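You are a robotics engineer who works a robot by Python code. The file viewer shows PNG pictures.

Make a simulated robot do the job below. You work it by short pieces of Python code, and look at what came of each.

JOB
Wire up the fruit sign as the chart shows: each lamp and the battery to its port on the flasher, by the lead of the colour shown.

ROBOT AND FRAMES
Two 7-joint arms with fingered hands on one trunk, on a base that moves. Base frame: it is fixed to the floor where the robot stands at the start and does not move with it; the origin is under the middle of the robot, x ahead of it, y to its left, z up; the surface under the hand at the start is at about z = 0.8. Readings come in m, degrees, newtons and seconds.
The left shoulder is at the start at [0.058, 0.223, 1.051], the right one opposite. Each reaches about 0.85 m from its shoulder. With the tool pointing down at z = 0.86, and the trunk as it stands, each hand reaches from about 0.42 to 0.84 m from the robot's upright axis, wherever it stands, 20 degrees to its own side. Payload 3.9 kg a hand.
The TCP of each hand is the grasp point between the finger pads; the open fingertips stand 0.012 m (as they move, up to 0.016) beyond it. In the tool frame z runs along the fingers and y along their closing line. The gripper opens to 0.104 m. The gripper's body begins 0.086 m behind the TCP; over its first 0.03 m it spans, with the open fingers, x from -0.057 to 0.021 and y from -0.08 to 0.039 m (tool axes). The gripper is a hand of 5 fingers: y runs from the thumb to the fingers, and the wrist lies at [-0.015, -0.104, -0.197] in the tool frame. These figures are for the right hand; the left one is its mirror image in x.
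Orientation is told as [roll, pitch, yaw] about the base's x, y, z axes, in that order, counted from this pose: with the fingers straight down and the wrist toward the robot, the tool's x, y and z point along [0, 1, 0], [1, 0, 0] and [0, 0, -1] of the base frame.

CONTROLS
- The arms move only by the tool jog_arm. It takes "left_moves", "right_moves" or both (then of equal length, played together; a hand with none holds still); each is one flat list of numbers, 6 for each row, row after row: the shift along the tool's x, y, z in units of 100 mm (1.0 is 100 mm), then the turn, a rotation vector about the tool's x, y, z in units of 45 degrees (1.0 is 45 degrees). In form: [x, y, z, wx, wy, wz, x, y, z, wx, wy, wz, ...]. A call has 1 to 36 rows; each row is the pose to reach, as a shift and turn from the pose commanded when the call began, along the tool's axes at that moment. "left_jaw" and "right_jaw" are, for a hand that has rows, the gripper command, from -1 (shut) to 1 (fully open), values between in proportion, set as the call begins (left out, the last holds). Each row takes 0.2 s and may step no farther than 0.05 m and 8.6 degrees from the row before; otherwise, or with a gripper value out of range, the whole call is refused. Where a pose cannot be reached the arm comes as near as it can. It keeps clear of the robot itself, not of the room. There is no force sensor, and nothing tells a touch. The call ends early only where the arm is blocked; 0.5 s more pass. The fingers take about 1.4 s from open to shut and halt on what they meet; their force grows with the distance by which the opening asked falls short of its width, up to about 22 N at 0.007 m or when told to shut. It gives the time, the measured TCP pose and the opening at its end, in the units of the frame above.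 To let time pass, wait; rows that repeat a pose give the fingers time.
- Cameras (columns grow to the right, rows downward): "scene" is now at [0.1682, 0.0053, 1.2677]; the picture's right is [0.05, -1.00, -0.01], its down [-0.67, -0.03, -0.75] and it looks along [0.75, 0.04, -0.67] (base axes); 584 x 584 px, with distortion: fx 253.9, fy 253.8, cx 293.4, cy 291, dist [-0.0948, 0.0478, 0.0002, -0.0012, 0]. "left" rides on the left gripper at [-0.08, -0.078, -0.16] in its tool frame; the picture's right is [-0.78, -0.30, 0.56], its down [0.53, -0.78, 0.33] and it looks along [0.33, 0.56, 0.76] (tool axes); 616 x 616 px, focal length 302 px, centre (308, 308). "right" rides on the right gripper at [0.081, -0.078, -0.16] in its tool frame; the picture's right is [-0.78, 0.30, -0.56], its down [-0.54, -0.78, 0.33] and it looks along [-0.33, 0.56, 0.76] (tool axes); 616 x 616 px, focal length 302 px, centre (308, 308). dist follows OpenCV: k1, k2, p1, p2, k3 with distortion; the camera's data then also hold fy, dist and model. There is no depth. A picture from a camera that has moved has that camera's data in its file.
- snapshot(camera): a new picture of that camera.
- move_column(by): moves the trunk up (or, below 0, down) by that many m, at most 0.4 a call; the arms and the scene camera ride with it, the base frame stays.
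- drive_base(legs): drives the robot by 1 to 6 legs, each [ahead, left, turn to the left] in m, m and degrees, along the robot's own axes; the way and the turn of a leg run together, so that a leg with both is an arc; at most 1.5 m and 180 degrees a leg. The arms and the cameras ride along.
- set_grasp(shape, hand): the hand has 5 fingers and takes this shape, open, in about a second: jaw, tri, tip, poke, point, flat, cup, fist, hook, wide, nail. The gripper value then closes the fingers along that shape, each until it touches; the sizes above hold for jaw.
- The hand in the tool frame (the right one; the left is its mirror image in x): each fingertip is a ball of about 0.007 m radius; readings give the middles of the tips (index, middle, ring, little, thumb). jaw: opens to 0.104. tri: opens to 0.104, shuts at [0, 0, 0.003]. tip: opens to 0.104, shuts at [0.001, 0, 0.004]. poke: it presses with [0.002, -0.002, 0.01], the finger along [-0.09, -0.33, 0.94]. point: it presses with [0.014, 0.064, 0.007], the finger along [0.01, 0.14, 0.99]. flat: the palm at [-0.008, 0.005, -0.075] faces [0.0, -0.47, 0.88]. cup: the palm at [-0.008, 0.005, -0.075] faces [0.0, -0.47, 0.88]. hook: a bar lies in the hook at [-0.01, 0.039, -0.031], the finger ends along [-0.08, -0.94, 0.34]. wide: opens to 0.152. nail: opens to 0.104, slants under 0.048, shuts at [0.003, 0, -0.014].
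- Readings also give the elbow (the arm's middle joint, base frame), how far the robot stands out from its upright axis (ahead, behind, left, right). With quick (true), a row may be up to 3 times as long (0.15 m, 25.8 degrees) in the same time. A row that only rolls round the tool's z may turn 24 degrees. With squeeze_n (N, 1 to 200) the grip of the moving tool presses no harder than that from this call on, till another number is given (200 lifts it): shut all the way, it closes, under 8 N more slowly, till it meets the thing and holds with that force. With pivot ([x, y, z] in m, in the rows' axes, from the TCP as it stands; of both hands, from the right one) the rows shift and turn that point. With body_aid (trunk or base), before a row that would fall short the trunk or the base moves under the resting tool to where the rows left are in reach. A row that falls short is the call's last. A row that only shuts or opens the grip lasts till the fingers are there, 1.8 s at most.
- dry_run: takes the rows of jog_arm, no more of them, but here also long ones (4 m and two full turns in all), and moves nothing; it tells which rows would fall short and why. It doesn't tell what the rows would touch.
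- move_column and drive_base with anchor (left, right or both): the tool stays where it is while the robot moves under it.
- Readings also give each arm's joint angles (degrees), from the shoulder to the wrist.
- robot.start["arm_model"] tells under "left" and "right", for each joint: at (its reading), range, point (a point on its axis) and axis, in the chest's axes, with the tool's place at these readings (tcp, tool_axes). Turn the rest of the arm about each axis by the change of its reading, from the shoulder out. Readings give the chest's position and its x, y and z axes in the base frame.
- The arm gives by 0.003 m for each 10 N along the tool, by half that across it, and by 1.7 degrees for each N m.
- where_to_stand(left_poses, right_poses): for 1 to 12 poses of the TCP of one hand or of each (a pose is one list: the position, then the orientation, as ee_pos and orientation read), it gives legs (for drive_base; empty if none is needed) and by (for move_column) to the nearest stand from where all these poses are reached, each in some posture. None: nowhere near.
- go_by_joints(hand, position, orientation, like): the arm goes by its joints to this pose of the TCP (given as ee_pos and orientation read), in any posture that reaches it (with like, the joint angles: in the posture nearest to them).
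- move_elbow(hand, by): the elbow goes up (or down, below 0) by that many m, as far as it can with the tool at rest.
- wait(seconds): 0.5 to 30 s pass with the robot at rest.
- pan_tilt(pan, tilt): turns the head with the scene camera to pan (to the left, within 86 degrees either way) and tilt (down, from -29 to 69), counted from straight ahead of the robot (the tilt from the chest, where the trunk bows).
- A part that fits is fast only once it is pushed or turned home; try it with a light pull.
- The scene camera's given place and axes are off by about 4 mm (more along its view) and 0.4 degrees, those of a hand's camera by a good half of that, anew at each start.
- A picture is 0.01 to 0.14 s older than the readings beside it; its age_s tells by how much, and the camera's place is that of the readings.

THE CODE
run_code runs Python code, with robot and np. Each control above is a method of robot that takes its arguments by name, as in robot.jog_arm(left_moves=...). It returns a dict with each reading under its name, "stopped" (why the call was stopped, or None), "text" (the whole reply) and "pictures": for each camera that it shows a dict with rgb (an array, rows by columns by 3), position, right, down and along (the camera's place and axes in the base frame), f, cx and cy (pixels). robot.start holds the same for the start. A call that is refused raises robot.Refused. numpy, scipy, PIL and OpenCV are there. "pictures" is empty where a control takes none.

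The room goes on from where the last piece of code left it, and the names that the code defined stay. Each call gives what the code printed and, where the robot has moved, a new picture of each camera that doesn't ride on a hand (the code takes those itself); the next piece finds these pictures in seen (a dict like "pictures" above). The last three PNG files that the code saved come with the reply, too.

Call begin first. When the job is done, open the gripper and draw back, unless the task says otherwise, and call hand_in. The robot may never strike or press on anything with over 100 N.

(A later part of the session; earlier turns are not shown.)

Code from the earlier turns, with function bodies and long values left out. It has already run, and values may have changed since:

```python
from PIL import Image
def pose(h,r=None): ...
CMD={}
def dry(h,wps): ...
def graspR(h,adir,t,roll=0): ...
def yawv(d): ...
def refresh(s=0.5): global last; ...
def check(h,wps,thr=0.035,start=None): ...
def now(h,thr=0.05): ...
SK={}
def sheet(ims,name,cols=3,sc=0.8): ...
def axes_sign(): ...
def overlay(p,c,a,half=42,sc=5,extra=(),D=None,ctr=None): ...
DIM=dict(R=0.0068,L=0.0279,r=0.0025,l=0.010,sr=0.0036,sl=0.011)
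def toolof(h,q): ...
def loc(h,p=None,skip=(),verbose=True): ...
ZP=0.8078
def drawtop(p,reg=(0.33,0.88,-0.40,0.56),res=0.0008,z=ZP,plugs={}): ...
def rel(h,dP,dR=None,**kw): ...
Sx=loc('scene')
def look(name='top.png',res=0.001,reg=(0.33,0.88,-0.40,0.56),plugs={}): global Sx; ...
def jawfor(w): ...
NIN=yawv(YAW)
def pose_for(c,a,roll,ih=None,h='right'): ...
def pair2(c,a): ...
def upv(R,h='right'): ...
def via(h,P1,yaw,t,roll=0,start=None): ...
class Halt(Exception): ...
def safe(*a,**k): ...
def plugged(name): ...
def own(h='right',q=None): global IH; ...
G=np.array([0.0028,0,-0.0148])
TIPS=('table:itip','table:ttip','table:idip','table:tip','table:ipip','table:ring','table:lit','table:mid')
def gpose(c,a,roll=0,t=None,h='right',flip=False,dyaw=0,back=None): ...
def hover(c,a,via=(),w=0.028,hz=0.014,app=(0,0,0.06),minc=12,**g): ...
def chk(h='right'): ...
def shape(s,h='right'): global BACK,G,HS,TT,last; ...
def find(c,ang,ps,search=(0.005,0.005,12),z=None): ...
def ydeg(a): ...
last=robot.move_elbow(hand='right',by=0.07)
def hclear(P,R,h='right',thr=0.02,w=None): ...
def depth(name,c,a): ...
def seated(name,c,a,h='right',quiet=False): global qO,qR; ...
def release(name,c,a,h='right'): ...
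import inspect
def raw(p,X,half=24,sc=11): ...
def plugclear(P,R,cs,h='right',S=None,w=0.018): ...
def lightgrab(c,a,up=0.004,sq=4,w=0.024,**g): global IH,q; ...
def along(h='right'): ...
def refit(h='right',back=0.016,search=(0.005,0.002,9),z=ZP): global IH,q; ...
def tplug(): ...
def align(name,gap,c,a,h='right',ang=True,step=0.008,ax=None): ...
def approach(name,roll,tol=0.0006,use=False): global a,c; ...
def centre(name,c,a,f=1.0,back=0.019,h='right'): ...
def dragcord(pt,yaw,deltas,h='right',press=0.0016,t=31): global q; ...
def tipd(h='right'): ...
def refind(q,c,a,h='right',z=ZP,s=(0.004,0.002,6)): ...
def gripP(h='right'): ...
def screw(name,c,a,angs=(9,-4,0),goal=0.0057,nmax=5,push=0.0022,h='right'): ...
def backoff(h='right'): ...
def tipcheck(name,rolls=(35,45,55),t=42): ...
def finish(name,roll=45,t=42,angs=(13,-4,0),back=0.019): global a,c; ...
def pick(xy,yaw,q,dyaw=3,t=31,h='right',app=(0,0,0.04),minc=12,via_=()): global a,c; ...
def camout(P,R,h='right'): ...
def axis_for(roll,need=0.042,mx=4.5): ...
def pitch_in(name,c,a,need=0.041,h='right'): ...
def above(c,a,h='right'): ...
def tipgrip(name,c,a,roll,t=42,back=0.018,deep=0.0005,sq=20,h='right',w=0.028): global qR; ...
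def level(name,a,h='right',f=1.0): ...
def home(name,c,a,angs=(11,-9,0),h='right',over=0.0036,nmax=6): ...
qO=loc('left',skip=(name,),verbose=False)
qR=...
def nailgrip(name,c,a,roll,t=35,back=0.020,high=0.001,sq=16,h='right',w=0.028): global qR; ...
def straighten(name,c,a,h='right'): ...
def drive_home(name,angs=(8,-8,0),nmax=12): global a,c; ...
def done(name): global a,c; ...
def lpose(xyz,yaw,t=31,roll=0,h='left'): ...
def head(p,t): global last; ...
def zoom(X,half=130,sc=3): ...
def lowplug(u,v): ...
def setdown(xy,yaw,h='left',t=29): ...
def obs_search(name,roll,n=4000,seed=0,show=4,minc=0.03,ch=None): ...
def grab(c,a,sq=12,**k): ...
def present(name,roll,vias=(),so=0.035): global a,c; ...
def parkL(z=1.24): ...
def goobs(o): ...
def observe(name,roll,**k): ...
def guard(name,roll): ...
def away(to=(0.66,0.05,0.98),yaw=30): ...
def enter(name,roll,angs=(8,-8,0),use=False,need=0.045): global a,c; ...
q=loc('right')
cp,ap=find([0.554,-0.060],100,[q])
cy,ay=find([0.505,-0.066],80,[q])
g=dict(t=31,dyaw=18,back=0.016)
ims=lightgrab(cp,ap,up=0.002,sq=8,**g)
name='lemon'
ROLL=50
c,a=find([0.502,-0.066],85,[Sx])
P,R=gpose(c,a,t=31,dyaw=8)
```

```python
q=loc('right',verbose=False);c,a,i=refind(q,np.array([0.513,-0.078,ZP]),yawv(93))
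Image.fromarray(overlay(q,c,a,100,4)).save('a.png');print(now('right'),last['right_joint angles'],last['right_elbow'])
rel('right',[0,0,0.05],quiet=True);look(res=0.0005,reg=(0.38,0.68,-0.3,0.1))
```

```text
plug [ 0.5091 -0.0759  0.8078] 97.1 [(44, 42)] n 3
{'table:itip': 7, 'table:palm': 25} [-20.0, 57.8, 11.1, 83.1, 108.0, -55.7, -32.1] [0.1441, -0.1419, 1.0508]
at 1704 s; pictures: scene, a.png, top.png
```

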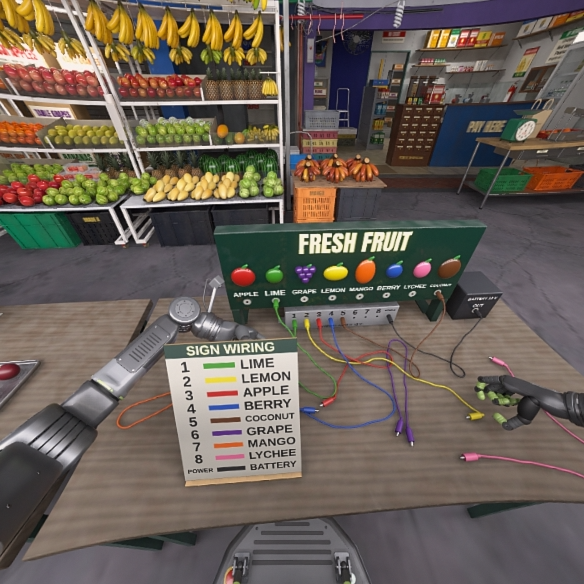

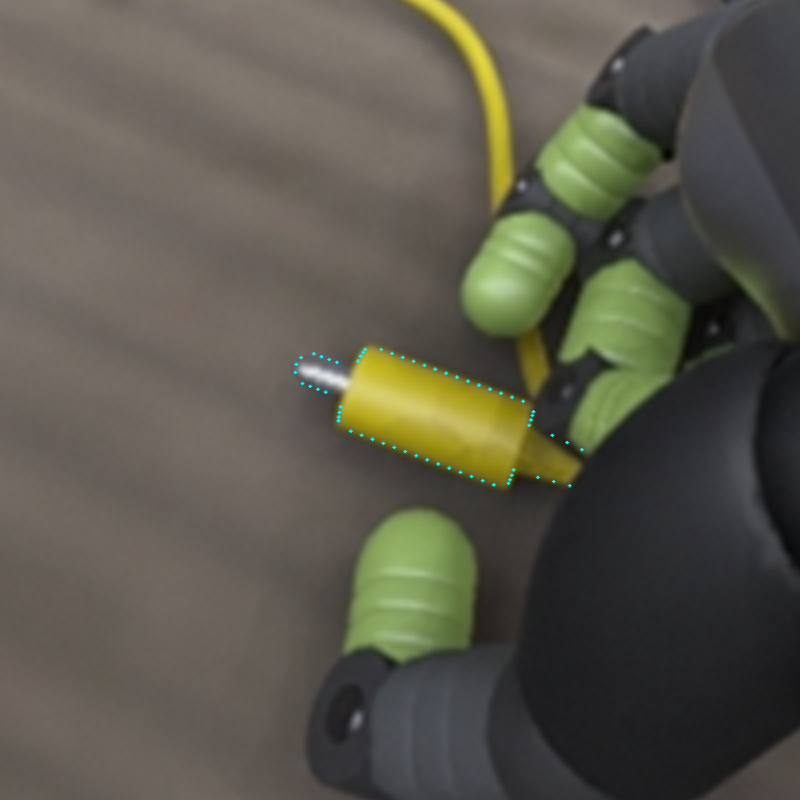

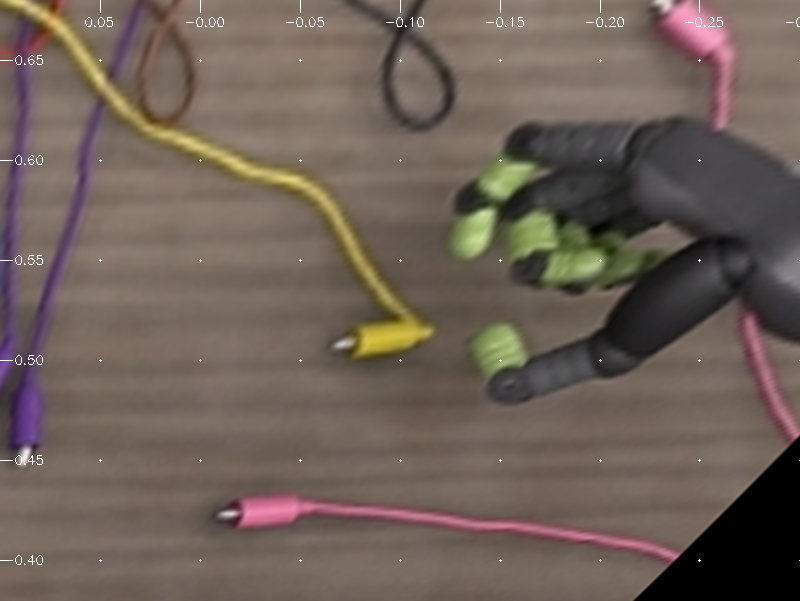

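```python
g=dict(t=31,dyaw=16,back=0.012)
hover(c,a,hz=0.02,app=(0,0,0.04),**g)
ims=lightgrab(c,a,up=0.004,sq=7,**g)
if last['right_opening']>0.013 or last['right_opening']<0.003: sheet(ims,'p.png',3,0.7);raise Halt('pinch')
rel('right',[0,0,0.004],quiet=True)
P,R=CMD['right'];P2,R2=lpose([0.482,0.012,0],120,31,0,'right');P2[2]=P[2]
safe('right',[(P2,R2)],step=0.01,astep=4,allow=TIPS,fresh=False);rel('right',[0,0,-0.004],quiet=True);chk()
c,a=refit()
rel('right',[0,0,0],jaw=jawfor(0.028),squeeze_n=12,quiet=True);rel('right',[0,0,0.01],quiet=True);refresh(0.5)
q=loc('right',verbose=False);c,a,i=refind(q,c,a);Image.fromarray(overlay(q,c,a,100,4)).save('a.png');sheet(ims,'p.png',3,0.7)
```

```text
clearance {'table:itip': 18}
right at [ 0.5078 -0.0812  0.8138] err mm [-0.7  1.8  0.1] deg 0.5 open 0.0288 q [-10.2, 60.2, 3.7, 78.0, 111.0, -66.4, -41.2]
[ 0.5092 -0.0754  0.8078] 97.14132836736701 [(22, 21)]
[0.9 1.  4.2] tips 40.1 splay 1.5 open 24.7
  refit [ 0.5048 -0.0762  0.8078] 109.3 [(19, 19)] (array([ 0.011 , -0.0014, -0.0042]), array([0.8535, 0.0644, 0.5172]))
(array([ 0.011 , -0.0014, -0.0042]), array([0.8535, 0.0644, 0.5172])) [(22, 21)] tips 24.2 splay 0.6 open 8.0
  clearance {'table:itip': 5, 'table:palm': 23}
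right at [0.4799 0.0185 0.8018] err mm [0.5 2.  0.9] deg 0.3 open 0.0079 q [-16.7, 58.7, 0.1, 95.7, 105.4, -58.1, -34.5]
   tips 23.6 splay 1.4 open 8.0
  refit [0.4751 0.0239 0.8078] 117.4 [(18, 18)] (array([ 0.0113, -0.0016, -0.004 ]), array([0.8573, 0.0456, 0.5128]))
  plug [0.485  0.0225 0.8078] 74.4 [(24, 24)] n 3
at 1716 s; pictures: scene, a.png, p.png
```

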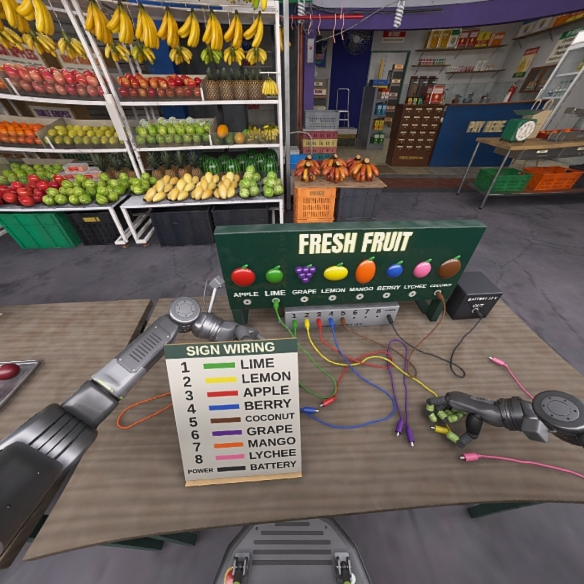

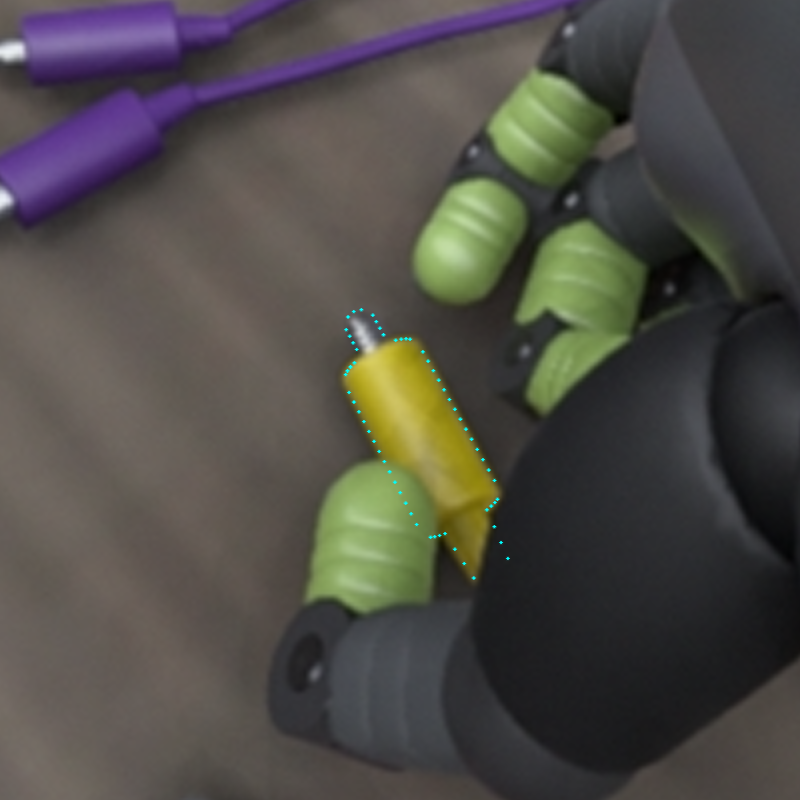

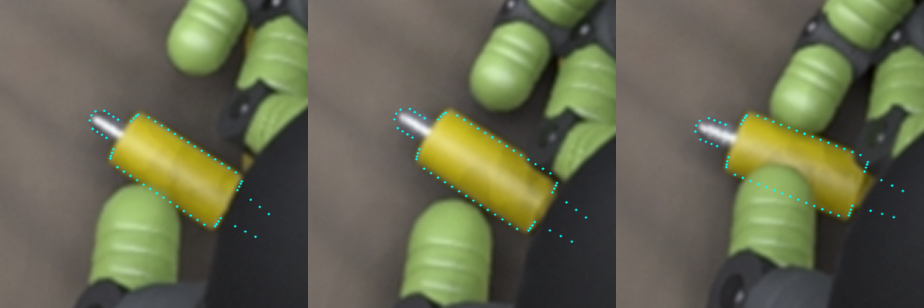

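```python
rel('right',[0,0,0.03],quiet=True);P,R=CMD['right']
safe('right',[lpose([0.46,-0.06,0.88],78,31,0,'right')],step=0.02)
q=loc('right',verbose=False);c,a,i=refind(q,c,a);Image.fromarray(drawtop(q,(0.40,0.66,-0.12,0.16),res=0.0004,plugs={'y':(c,a)})).save('t.png')
```

```text
right at [ 0.4602 -0.0553  0.868 ] err mm [-0.9 -0.4  2.1] deg 0.3 open 0.0294 q [-49.9, 48.6, 37.4, 115.4, 85.2, -42.5, 7.4]
  plug [0.4851 0.023  0.8078] 73.4 [(50, 46)] n 7
at 1719 s; pictures: scene, t.png
```

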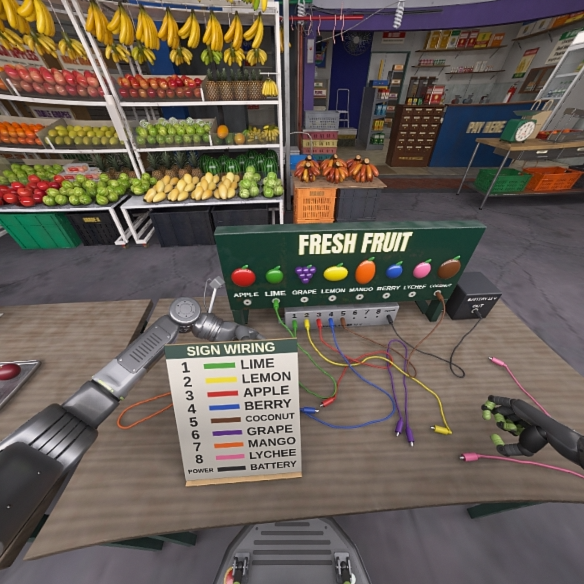

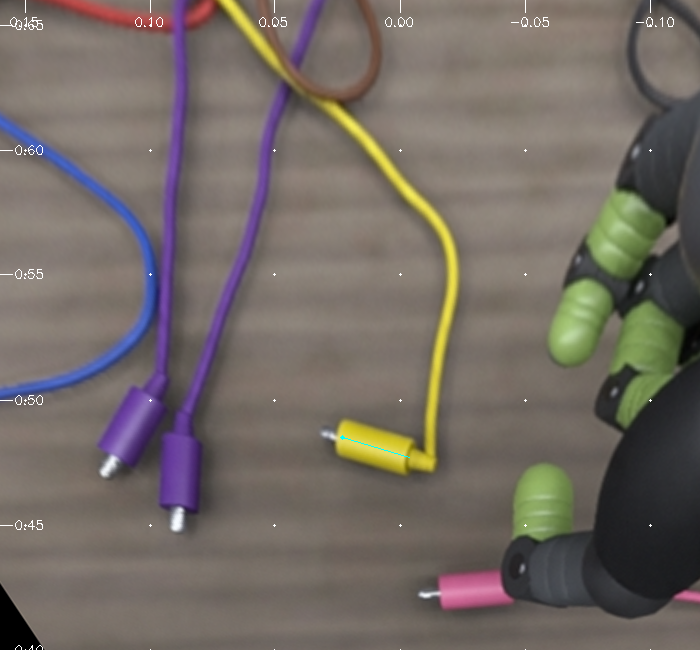

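```python
g=dict(t=31,dyaw=18,back=0.017)
hover(c,a,hz=0.02,app=(0,0,0.04),**g)
P2,R2=lpose([0.462,0.012,ZP+0.008],165,31,0,'right');print(check('right',[(P2,R2)]),dry('right',[(P2,R2)])[:80])
ims=lightgrab(c,a,up=0.0045,sq=7,**g)
if last['right_opening']>0.013 or last['right_opening']<0.003: sheet(ims,'p.png',3,0.7);raise Halt('pinch')
rel('right',[0,0,0.004],quiet=True)
safe('right',[(P2,R2)],step=0.01,astep=5,allow=TIPS,fresh=False);chk()
def reseat(back=0.0195,h='right',w=0.018,sq=12):
    """plug pinched shallow: cage it, put the tips on the table, close again"""
    global c,a,q
    q=loc(h,verbose=False);Pt,Rt=toolof(h,q);zt=ZP-(Rt@(G*([-1,1,1] if h=='left' else 1)))[2]
    rel(h,[0,0,zt+0.0035-Pt[2]],step=0.003,quiet=True)
    c,a=refit(h,back=0.017);Pt,Rt=toolof(h,q);b0=(c-Pt-Rt@G)@along(h)
    rel(h,[0,0,0],jaw=jawfor(w),quiet=True)
    rel(h,-along(h)*(back-b0)+[0,0,zt-0.0004-Pt[2]],step=0.002,quiet=True)
    q=loc(h,verbose=False);im=overlay(q,c,a,45,5);print('  height err %.1f'%((toolof(h,q)[0][2]-zt)*1e3))
    rel(h,[0,0,0],jaw=-1,squeeze_n=sq,quiet=True);refresh(1.0)
    c,a=refit(h,back=back);print('  ',tipd(h),'height err %.1f'%((toolof(h,q)[0][2]-zt)*1e3));return [im,overlay(q,c,a,45,5)]
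ims+=reseat();sheet(ims,'p.png',5,0.55)
```

```text
clearance {'table:itip': 18}
right at [0.4825 0.0102 0.8118] err mm [ 2.4 -1.7 -1.9] deg 0.1 open 0.0294 q [-35.4, 52.8, 15.1, 109.7, 85.7, -39.6, -2.4]
({'table:itip': 6, 'table:palm': 24}, np.float64(0.0), array([ 12.,  54., -20.,  81., 100., -94., -63.])) every row is in reach
right fingertips at the last pose, as now bent (base frame
[0.4849 0.0226 0.8078] 74.27890427340884 [(28, 28)]
[-0.6 -0.   4.5] tips 40.2 splay -0.3 open 26.3
  refit [0.4784 0.0246 0.8078] 87.8 [(27, 26)] (array([ 0.0162, -0.0005, -0.0008]), array([0.853 , 0.0801, 0.5158]))
(array([ 0.0162, -0.0005, -0.0008]), array([0.853 , 0.0801, 0.5158])) [(28, 28)] tips 24.5 splay 0.4 open 9.0
  clearance {'table:itip': 6, 'table:palm': 24}
right at [0.4573 0.0134 0.7997] err mm [ 0.3  0.  -2. ] deg 0.4 open 0.0084 q [11.4, 52.9, -18.3, 81.2, 98.8, -94.7, -62.4]
   tips 24.7 splay 1.7 open 8.4
  refit [0.4456 0.0167 0.8078] 162.7 [(33, 31)] (array([ 0.0175, -0.0015, -0.0011]), array([0.8579, 0.0409, 0.5122]))
  height err 0.4
  refit [0.4416 0.0211 0.8078] 166.4 [(36, 30)] (array([ 0.0217,  0.0013, -0.0025]), array([ 0.8582, -0.0227,  0.5128]))
   tips 24.2 splay -0.7 open 13.0 height err 0.9
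at 1734 s; pictures: scene, p.png
```

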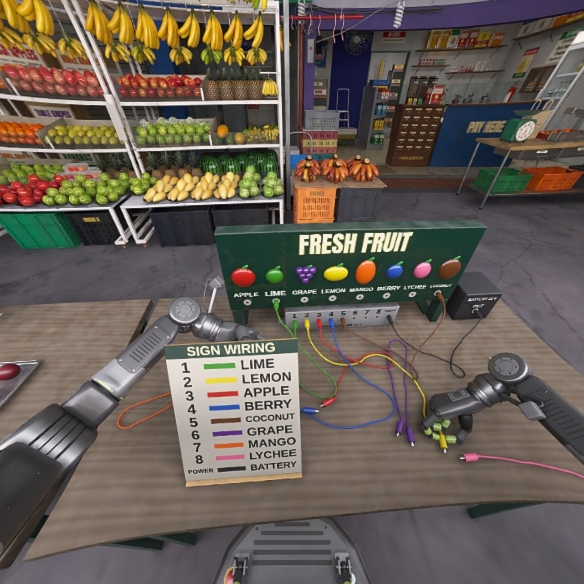

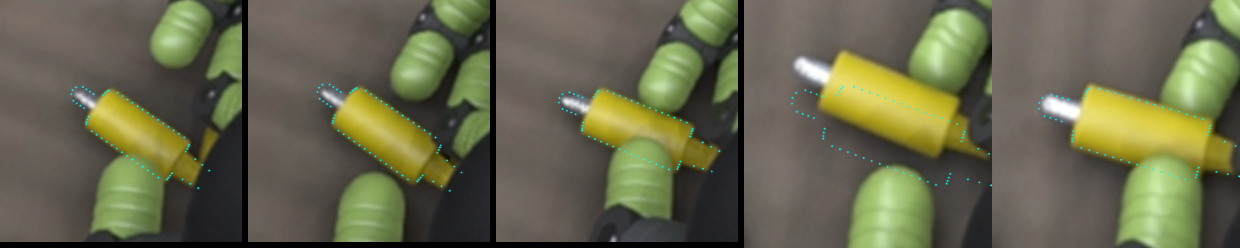

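```python
for i in range(2): rel('right',[0,0,0.008],step=0.008,quiet=True)
chk();rel('right',[0,0,0],jaw=-1,squeeze_n=12,quiet=True);own()
present(name,ROLL,[pose_for([0.45,0.03,0.87],yawv(150),20),pose_for([0.47,0.08,0.90],yawv(115),40),pose_for([0.54,0.14,0.92],yawv(80),ROLL),pose_for([0.62,0.18,0.935],yawv(50),ROLL),pose_for([0.70,0.22,0.94],yawv(20),ROLL)])
look(res=0.0008,reg=(0.33,0.88,-0.42,0.40))
```

```text
tips 23.7 splay 1.1 open 12.1
  own [(36, 33)] shift mm 2.8 deg 1.7 tips 23.7 splay 1.1 open 12.1
  clearance {'table:itip': 21}
right at [0.7523 0.2548 0.9237] err mm [-0.3  1.7 -4.2] deg 0.5 open 0.0122 q [43.2, 18.9, -33.8, 90.3, 33.5, -92.6, 144.1]
  own [(36, 33)] shift mm 0.2 deg 0.7 tips 23.7 splay 1.1 open 12.2
  stereo [(36, 33), (39, 32)] (6, 6) moved [ 0.2  0.1 -0.2] deg 2.3 t 29.1 [ 0.0222 -0.001  -0.0042] tips 23.7 splay 1.1 open 12.2
tip: gap 24.8 right -2.7 up -1.7 mm; axis right 1.3 up 1.6 deg
at 1747 s; pictures: scene, b.png, top.png
```

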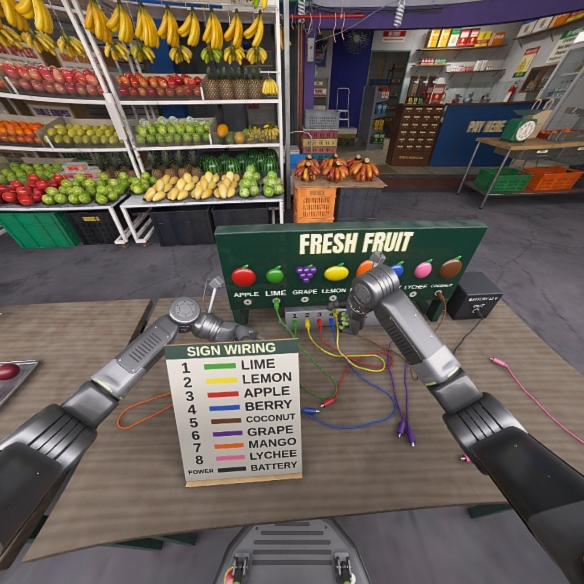

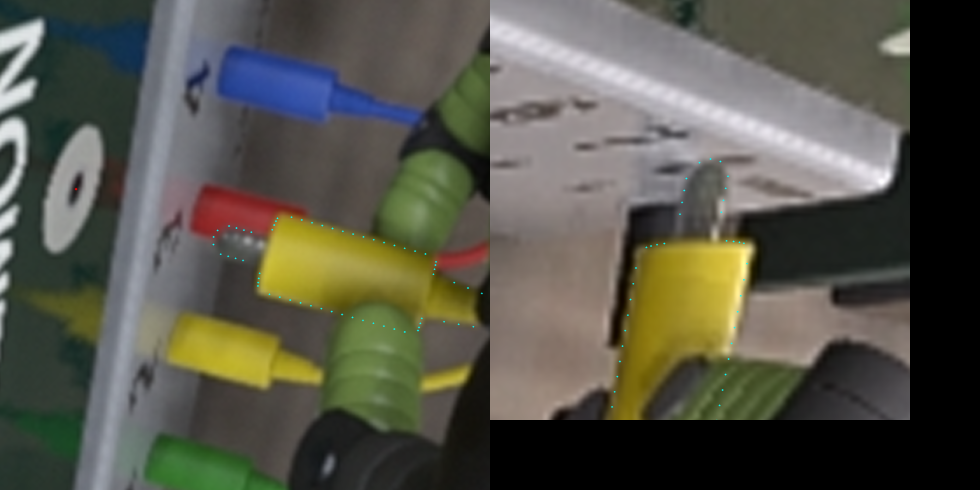

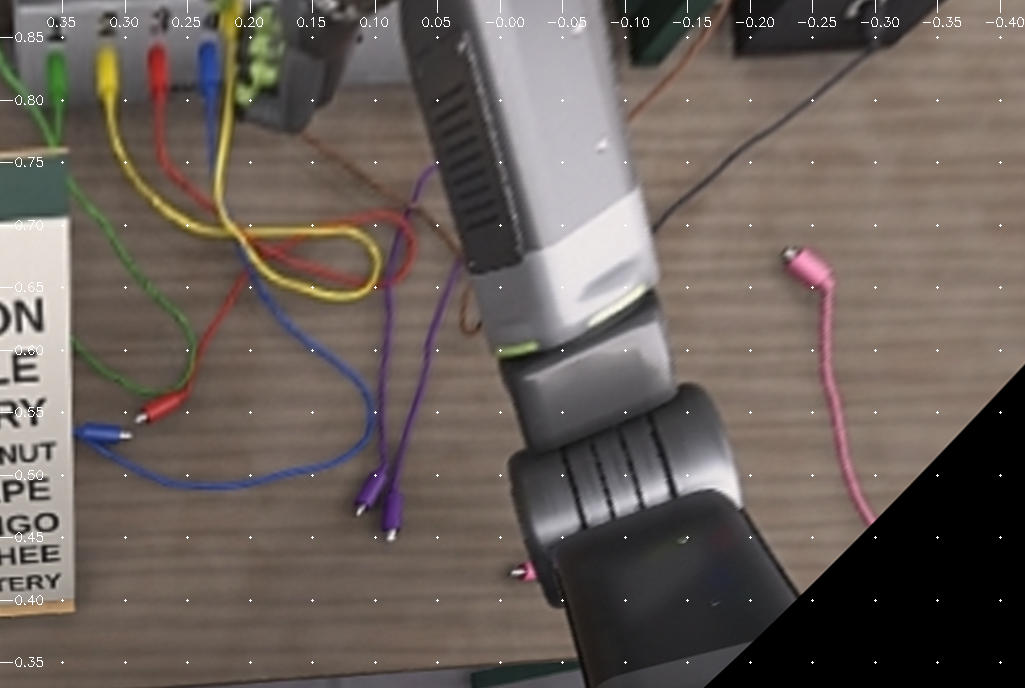

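```python
enter(name,ROLL,need=0.040);done(name)
```

```text
entry clearance {}
  stereo [(37, 34), (37, 28)] (7, 6) moved [ 0.4 -0.4 -0.8] deg 1.2 t 28.6 [ 0.0224 -0.0001 -0.0038] tips 24.2 splay 1.1 open 12.3
   tip: gap 7.5 right 1.7 up -0.6 mm; axis right 4.3 up 2.3 deg
  stereo [(38, 32), (37, 34)] (5, 5) moved [ 0.1 -0.1  0. ] deg 0.6 t 28.1 [ 0.0225 -0.0001 -0.0038] tips 24.2 splay 1.1 open 12.3
   tip: gap 4.3 right -0.4 up 0.2 mm; axis right 4.8 up 2.4 deg
  stereo [(35, 32), (38, 27)] (4, 5) moved [-0.6  0.1  0.2] deg 2.0 t 26.8 [ 0.0221 -0.0002 -0.0042] tips 25.1 splay 0.7 open 11.0
tip: gap -1.6 right 0.2 up -0.2 mm; axis right 4.9 up 4.4 deg cmd-actual mm: fwd 0.7 up 0.2 side -1.1 | N fwd 4 up 2 side -7
   pitch_in: shift 3.4, +1.0 deg
   depth 1.9 axis r 1.1 u -0.1 [(37, 35), (37, 33)] grip back 22.5 above 0.9 tips 24.8 splay -0.1 open 11.6 cmd-actual mm: fwd 0.7 up 0.2 side -0.9 
   depth 3.2 axis r 1.0 u -2.7 [(37, 29), (36, 25)] grip back 21.4 above 0.8 tips 23.2 splay 1.1 open 11.3 cmd-actual mm: fwd 0.7 up -0.5 side 0.0 
   depth 4.6 axis r 1.2 u -2.6 [(35, 27), (34, 26)] grip back 21.2 above 1.2 tips 22.6 splay -0.2 open 11.8 cmd-actual mm: fwd 1.2 up -0.1 side -0.4 
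   depth 5.5 axis r 1.3 u -2.5 [(35, 29), (36, 26)] grip back 20.8 above 1.2 tips 22.6 splay -0.2 open 11.9 cmd-actual mm: fwd 1.6 up -0.0 side -0.3 
   depth 6.2 axis r 0.1 u -2.1 [(34, 31), (36, 28)] grip back 20.9 above 1.3 tips 23.5 splay 1.2 open 11.7 cmd-actual mm: fwd 1.8 up -0.7 side -0.5 
   depth 7.1 axis r 1.1 u -2.1 [(34, 27), (36, 25)] grip back 20.6 above 1.1 tips 23.5 splay 1.2 open 11.7 cmd-actual mm: fwd 1.8 up -0.1 side -0.5 
   depth 8.3 axis r 1.5 u -1.0 [(33, 30), (39, 30)] grip back 20.1 above 1.6 tips 22.7 splay 0.2 open 11.5 cmd-actual mm: fwd 1.9 up -0.2 side -0.5 
   depth 9.6 axis r 2.2 u -1.6 [(33, 23), (40, 23)] grip back 20.1 above 1.4 tips 22.7 splay 0.2 open 11.5 cmd-actual mm: fwd 1.7 up -0.0 side -0.3 
   depth 10.2 axis r 1.3 u -0.9 [(34, 22), (40, 31)] grip back 19.8 above 1.9 tips 22.7 splay 0.2 open 11.5 cmd-actual mm: fwd 2.0 up -0.7 side -0.6 
   depth 10.3 axis r 0.7 u -0.9 [(36, 28), (39, 24)] grip back 19.0 above 1.7 tips 22.7 splay 0.2 open 11.6 cmd-actual mm: fwd 2.2 up -0.5 side -0.4 
{'sign:tip': 10, 'sign:itip': 11, 'lamps:tmcp': 15}
   depth 9.8 axis r 1.2 u 3.3 [(38, 32), (49, 39)] grip back 19.1 above 17.8 tips 41.1 splay -1.3 open 27.0 cmd-actual mm: fwd -0.2 up 0.2 side 1.0 
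Traceback (most recent call last):
  File "code229", line 1, in <module>
    enter(name,ROLL,need=0.040);done(name)
                                ~~~~^^^^^^
  File "code182", line 18, in done
    else: raise Halt('not flush')
          ^^^^^^^^^^^^^^^^^^^^^^^
Halt: not flush
at 1786 s; pictures: scene, b.png, a.png
```

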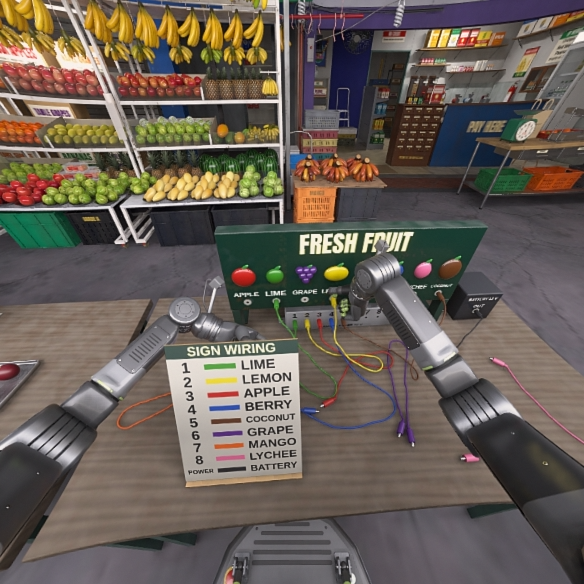

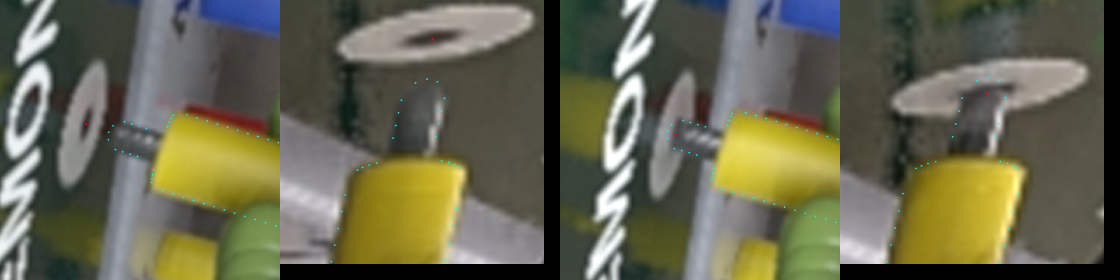

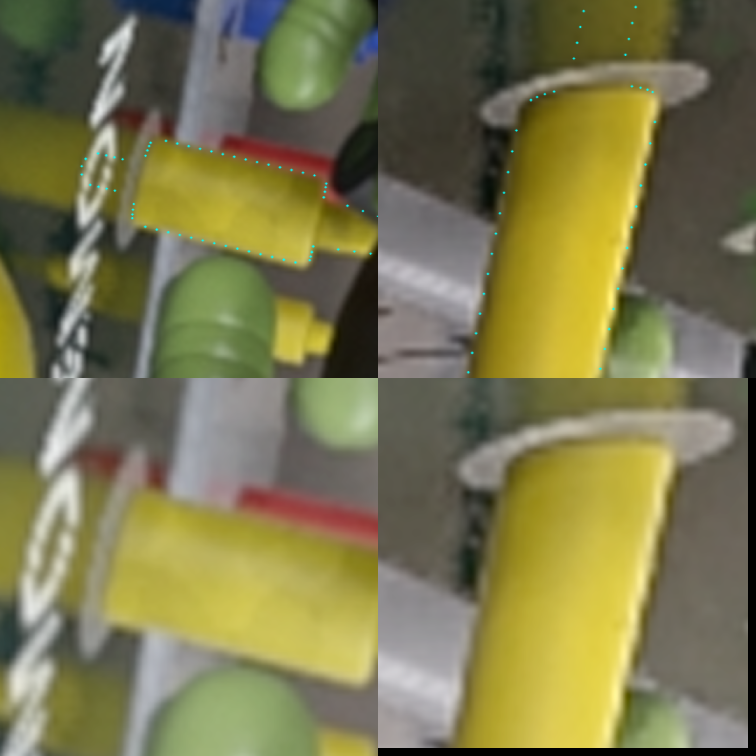

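```python
import inspect
refresh(.5)
c,a=seated('lemon',c,a)
ims=[overlay(qR,c,a,45,6),overlay(qO,c,a,27,10),raw(qR,c-a*.008,30,9),raw(qO,c-a*.008,22,12)];sheet(ims,'a.png',2,0.8)
```

```text
depth 9.7 axis r 1.5 u 3.2 [(39, 32), (49, 37)] grip back 19.0 above 17.7 tips 41.1 splay -1.3 open 27.0 cmd-actual mm: fwd -0.1 up 0.3 side 1.1
at 1786 s; pictures: scene, a.png
```

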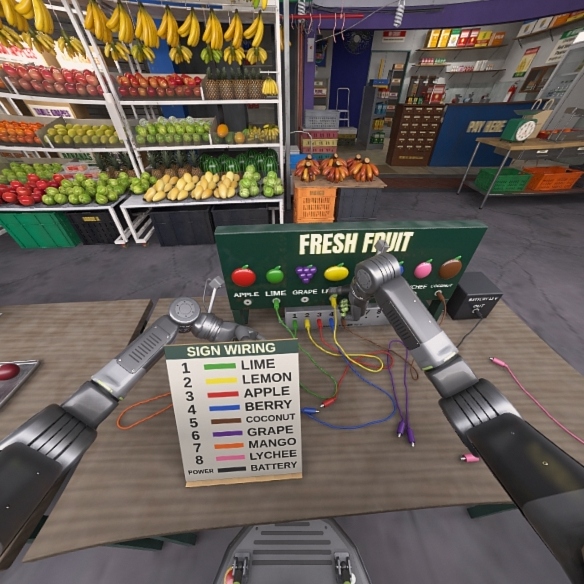

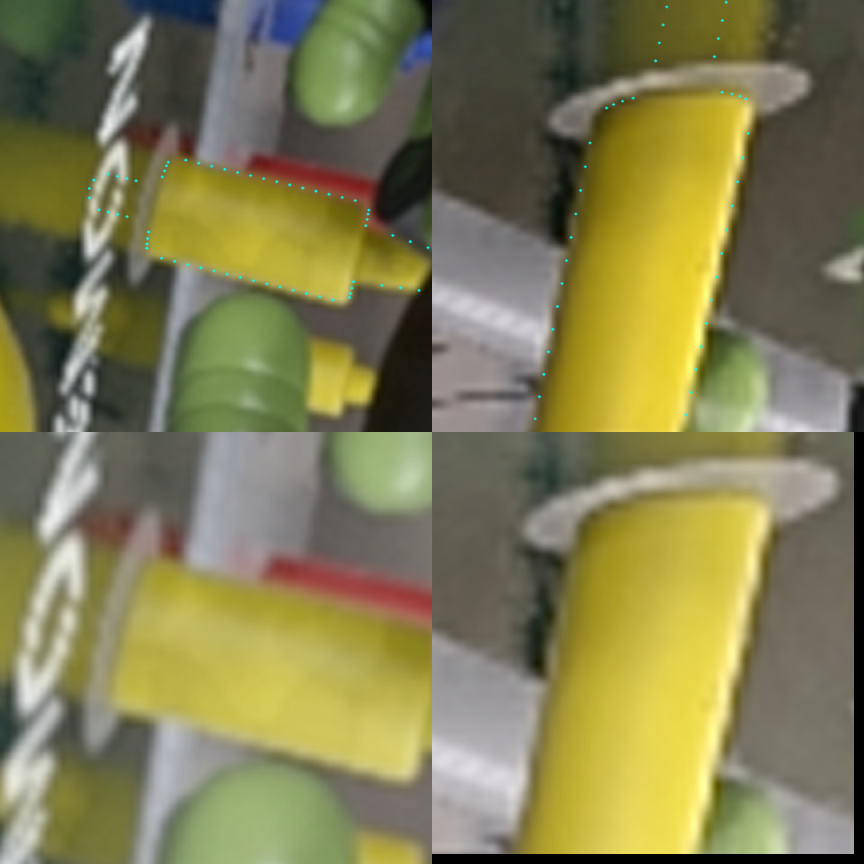

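```python
backoff()
shape('tip');rel('right',[0,0,0],jaw=jawfor(0.028),quiet=True)
c,a=tipgrip('lemon',c,a,50,t=42,back=0.019,deep=0.0012)
ims=pair2(c,a);sheet(ims,'a.png',2,0.8)
```

```text
clearance {'sign:itip': 11, 'lamps:tip': 24, 'flasher:itip': 35}
  regrip err [ 0.3 -0.2  0.6] U 0.6
   depth 9.8 axis r 1.5 u 0.2 [(38, 28), (31, 23)] grip back 18.5 above -2.5 tips 20.9 splay 0.9 open 6.2 cmd-actual mm: fwd -0.1 up 0.5 side -0.0 
   depth 9.9 axis r 0.5 u -0.1 [(48, 40), (38, 31)] grip back 19.0 above -2.6 tips 38.6 splay -0.3 open 26.3 cmd-actual mm: fwd 0.1 up 0.1 side 0.2 
  regrip err [ 0.  -0.6 -0.2] U 0.4
   depth 9.8 axis r 0.6 u -0.6 [(37, 31), (38, 20)] grip back 18.5 above 0.1 tips 23.6 splay 0.9 open 9.6 cmd-actual mm: fwd -0.3 up -0.4 side -0.2
at 1803 s; pictures: scene, a.png
```

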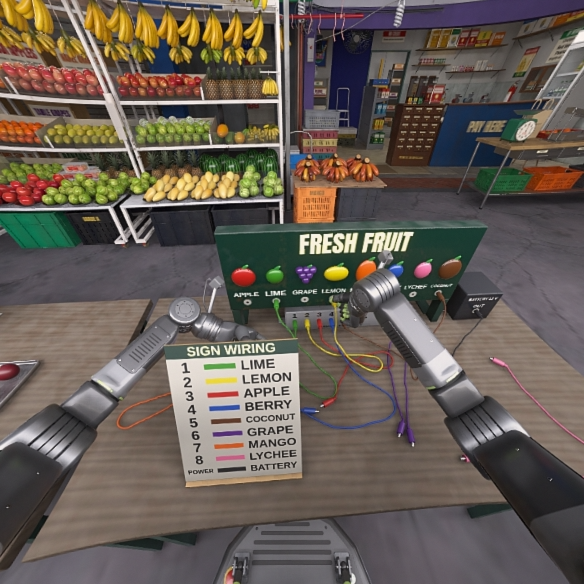

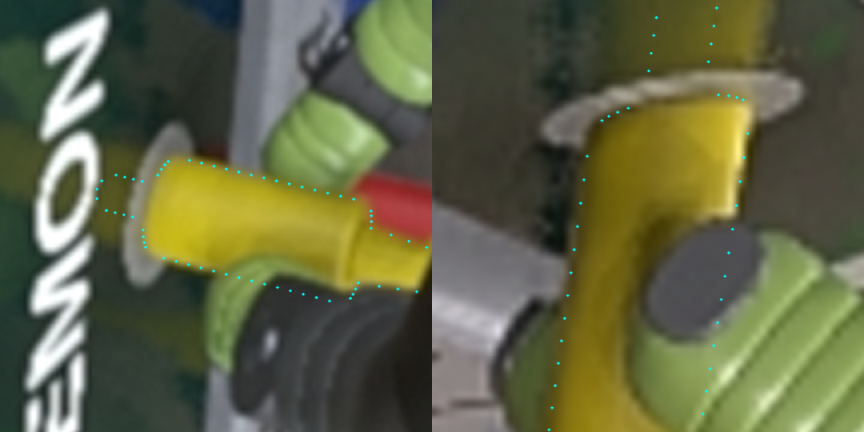

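```python
c,a=home('lemon',c,a,angs=(11,-4,0))
print(depth('lemon',c,a))
c,a=release('lemon',c,a)
ims=[overlay(qR,c,a,45,6),overlay(qO,c,a,27,10),raw(qR,c-a*.008,30,9),raw(qO,c-a*.008,22,12)];sheet(ims,'a.png',2,0.7)
```

```text
depth 10.2 axis r 0.9 u -0.1 [(32, 24), (38, 29)] grip back 18.3 above 0.0 tips 21.5 splay 1.2 open 9.6 cmd-actual mm: fwd 2.7 up -0.3 side -0.3 
0.010230270779354135
   depth 10.3 axis r -0.0 u 0.7 [(30, 24), (50, 45)] grip back 18.4 above 15.5 tips 42.0 splay 0.5 open 25.7 cmd-actual mm: fwd -0.9 up 0.9 side 0.0
at 1810 s; pictures: scene, a.png
```

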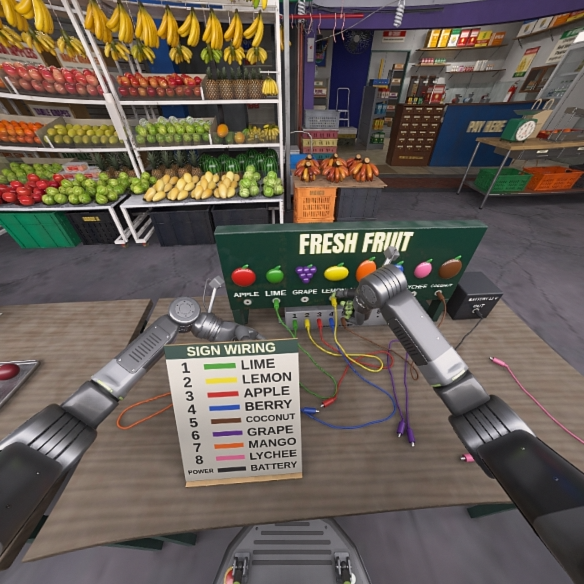

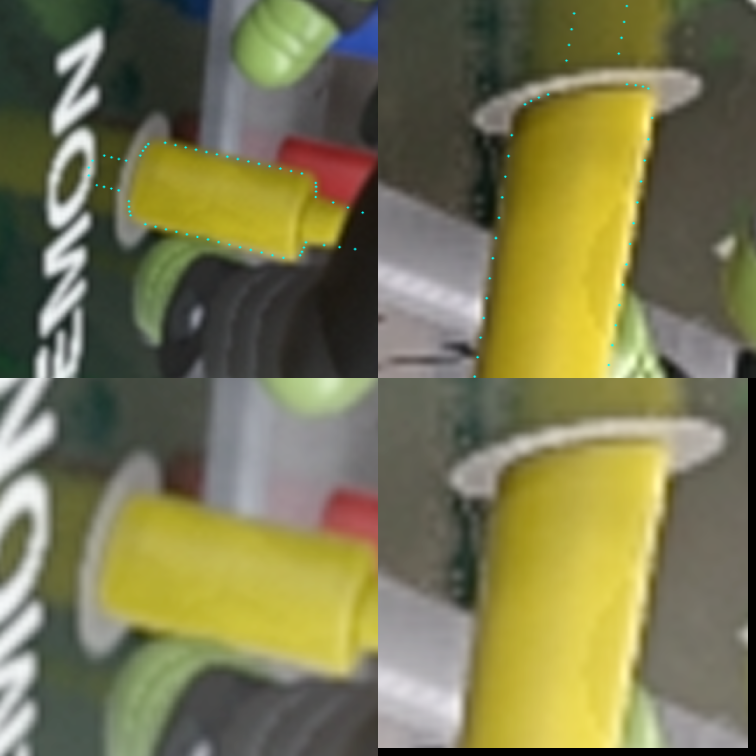

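```python
plugged('lemon')
backoff()
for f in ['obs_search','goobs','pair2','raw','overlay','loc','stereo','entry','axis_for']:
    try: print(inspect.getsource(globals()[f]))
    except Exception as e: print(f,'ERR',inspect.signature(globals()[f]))
print(pose('right')[0],pose('left')[0])
```

```text
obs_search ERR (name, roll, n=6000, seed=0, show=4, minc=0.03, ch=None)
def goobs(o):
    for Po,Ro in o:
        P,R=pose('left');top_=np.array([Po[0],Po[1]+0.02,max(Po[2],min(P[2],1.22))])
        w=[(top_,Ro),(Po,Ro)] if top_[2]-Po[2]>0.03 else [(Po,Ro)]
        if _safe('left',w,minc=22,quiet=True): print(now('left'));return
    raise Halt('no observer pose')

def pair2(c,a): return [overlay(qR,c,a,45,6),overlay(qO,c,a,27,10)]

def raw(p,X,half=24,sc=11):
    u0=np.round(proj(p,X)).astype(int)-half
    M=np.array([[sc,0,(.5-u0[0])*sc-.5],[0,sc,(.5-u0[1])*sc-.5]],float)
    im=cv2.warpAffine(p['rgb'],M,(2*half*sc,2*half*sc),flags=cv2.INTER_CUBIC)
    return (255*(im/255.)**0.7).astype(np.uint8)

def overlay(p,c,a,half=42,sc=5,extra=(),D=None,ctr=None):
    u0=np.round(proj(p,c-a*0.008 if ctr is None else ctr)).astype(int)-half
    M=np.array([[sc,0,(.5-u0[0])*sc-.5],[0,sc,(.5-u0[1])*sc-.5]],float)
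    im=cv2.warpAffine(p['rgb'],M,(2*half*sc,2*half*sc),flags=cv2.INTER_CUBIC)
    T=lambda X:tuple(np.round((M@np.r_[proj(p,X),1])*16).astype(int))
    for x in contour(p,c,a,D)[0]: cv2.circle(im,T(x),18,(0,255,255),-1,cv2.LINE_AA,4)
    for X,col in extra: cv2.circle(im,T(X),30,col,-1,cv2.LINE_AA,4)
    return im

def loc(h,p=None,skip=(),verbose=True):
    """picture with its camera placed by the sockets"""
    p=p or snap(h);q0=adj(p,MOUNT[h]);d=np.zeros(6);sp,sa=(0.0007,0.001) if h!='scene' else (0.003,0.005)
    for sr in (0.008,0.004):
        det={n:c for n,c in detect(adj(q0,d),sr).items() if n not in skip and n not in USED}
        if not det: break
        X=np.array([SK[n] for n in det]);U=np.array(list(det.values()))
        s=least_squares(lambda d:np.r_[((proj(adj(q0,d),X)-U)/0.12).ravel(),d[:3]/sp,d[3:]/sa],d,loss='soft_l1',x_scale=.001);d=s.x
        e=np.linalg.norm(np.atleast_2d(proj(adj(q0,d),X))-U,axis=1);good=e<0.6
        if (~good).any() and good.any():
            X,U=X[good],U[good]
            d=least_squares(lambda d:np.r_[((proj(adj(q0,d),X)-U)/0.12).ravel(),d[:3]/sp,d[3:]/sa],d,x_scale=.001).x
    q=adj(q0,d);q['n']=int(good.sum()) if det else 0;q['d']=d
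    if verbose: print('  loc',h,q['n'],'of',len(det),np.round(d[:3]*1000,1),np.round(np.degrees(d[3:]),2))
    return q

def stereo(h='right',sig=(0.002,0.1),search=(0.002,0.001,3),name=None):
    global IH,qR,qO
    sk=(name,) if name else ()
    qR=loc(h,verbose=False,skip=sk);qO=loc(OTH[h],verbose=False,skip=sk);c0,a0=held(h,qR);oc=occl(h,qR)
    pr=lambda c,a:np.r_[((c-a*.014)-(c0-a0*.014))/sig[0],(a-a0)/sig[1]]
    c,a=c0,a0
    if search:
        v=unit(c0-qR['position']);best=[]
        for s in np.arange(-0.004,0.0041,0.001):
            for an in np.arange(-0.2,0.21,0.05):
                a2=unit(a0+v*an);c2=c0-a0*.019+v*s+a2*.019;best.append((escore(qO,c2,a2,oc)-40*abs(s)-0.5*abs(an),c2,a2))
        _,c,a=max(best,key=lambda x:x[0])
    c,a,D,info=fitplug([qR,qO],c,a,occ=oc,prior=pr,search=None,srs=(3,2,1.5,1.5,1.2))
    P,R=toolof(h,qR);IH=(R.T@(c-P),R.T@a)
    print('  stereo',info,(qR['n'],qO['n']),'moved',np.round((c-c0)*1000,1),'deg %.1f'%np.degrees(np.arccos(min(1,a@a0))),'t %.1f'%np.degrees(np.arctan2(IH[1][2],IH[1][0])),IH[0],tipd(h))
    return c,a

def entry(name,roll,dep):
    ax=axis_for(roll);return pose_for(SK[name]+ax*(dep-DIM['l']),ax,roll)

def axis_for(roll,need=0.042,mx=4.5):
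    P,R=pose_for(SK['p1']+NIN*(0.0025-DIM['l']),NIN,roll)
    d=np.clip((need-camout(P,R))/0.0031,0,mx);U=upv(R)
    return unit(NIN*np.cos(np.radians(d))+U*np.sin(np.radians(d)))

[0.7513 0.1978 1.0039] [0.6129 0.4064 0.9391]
at 1812 s; pictures: scene
```

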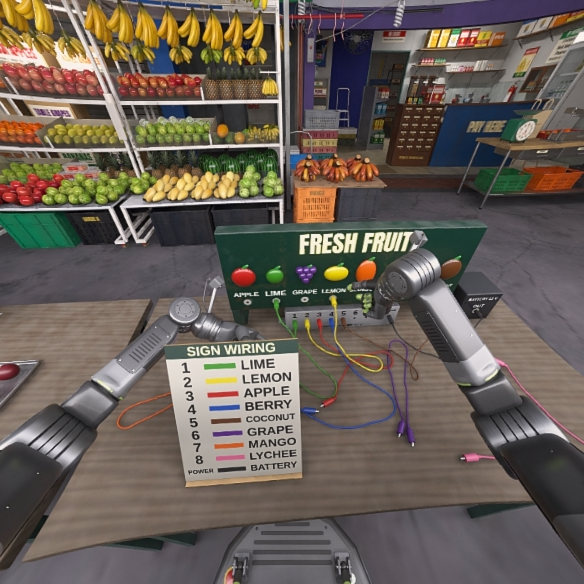

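```python
R=graspR('right',NIN,42,45);U=upv(R)
P=SK['p5']-NIN*0.019-R@G
print(hclear(P+U*0.035-NIN*0.02,R),hclear(P,R,w=0.012))
safe('right',[(P+U*0.06-NIN*0.05,R),(P+U*0.035-NIN*0.02,R)],jaw=jawfor(0.028),step=0.015,minc=6,allow=TIPS)
refresh(.5)
qR=loc('right');qO=loc('left')
Image.fromarray(np.hstack([qR['rgb'],qO['rgb']])).save('b.png')
c=SK['p5']+NIN*(0.0103-DIM['l']);a=NIN.copy()
c,a=seated('p5',c,a)
ims=[overlay(qR,c,a,45,6),overlay(qO,c,a,27,10),raw(qR,c-a*.008,30,9),raw(qO,c-a*.008,22,12)];sheet(ims,'a.png',2,0.7)
```

```text
{} {'flasher:itip': 11, 'flasher:ttip': 12, 'in_p4:ttip': 16, 'in_p5:ttip': -4, 'in_p5:itip': -4}
  clearance {'flasher:itip': 31, 'in_p5:itip': 25}
right at [0.7676 0.1778 0.8731] err mm [-0.5  2.6  0.7] deg 0.2 open 0.0261 q [33.7, 25.8, -32.2, 90.7, 24.2, -76.7, 144.1]
  loc right 5 of 5 [ 0.5 -0.1  0.2] [-0.04 -0.   -0.04]
  loc left 4 of 5 [ 1.5  1.2 -2.2] [-0.06  0.07  0.05]
   depth 10.2 axis r 1.0 u 1.0 [(38, 38), (50, 41)] grip back 37.6 above 34.9 tips 43.4 splay 0.2 open 26.1 cmd-actual mm: fwd -0.9 up 1.3 side 2.1
at 1815 s; pictures: scene, b.png, a.png
```

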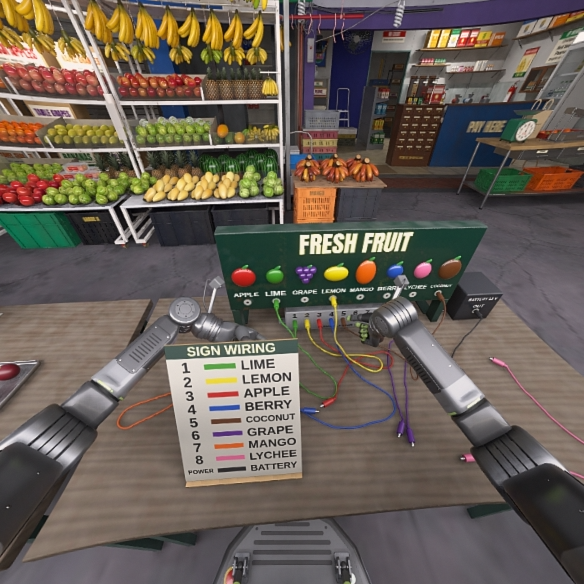

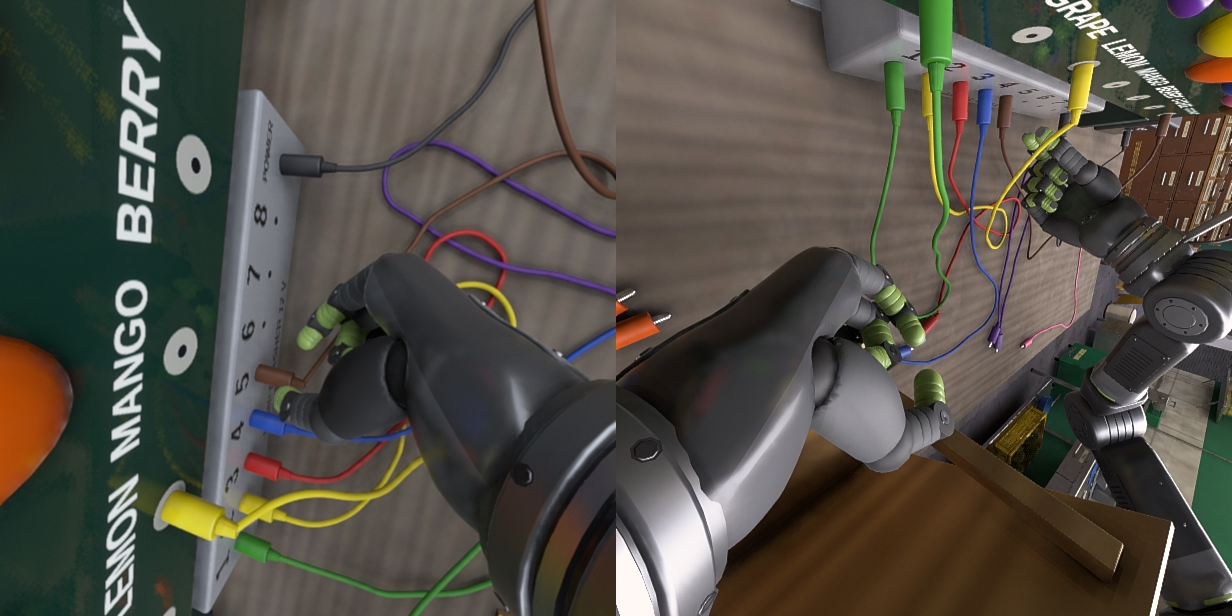

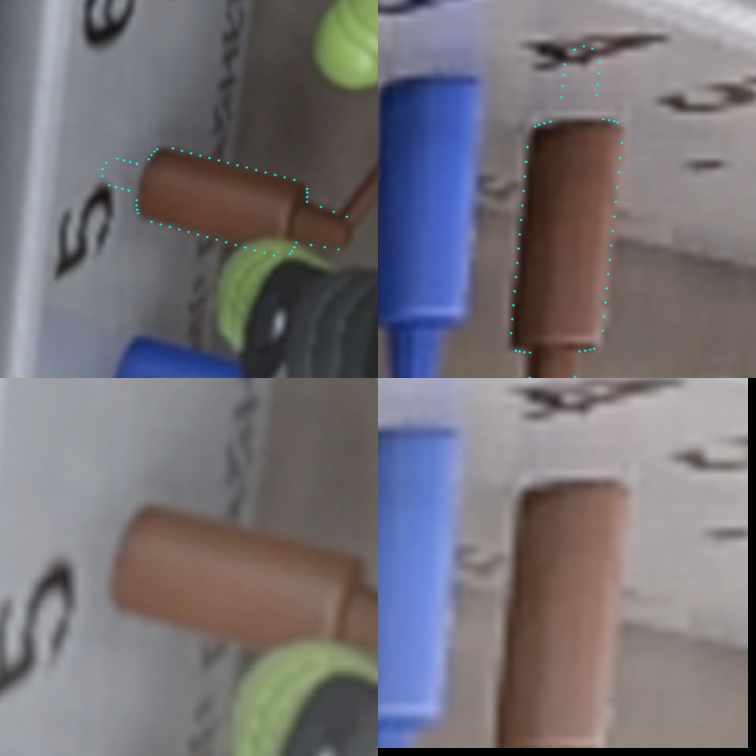

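```python
ims=[]
for nm in ['p1','p3','p4','p5','p9','lemon','lime']:
    try:
        c_,a_=seated(nm,SK[nm]+NIN*(0.0103-DIM['l']),NIN.copy(),quiet=True);n,r,u=axes_sign()
        print(nm,'%.1f r %.1f u %.1f'%(depth(nm,c_,a_)*1e3,np.degrees(a_@r),np.degrees(a_@u)))
        ims+=[overlay(qR,c_,a_,30,7),overlay(qO,c_,a_,30,7)]
    except Exception as e: print(nm,e)
sheet(ims,'a.png',4,0.8)
```

```text
p1 10.4 r -0.1 u -0.0
p3 10.3 r 0.2 u 0.1
p4 10.2 r 0.3 u 0.6
p5 10.2 r 1.2 u 1.0
p9 10.1 r -0.2 u 2.4
lemon 10.4 r 0.1 u 0.3
lime 9.5 r 5.5 u -5.2
at 1815 s; pictures: a.png
```

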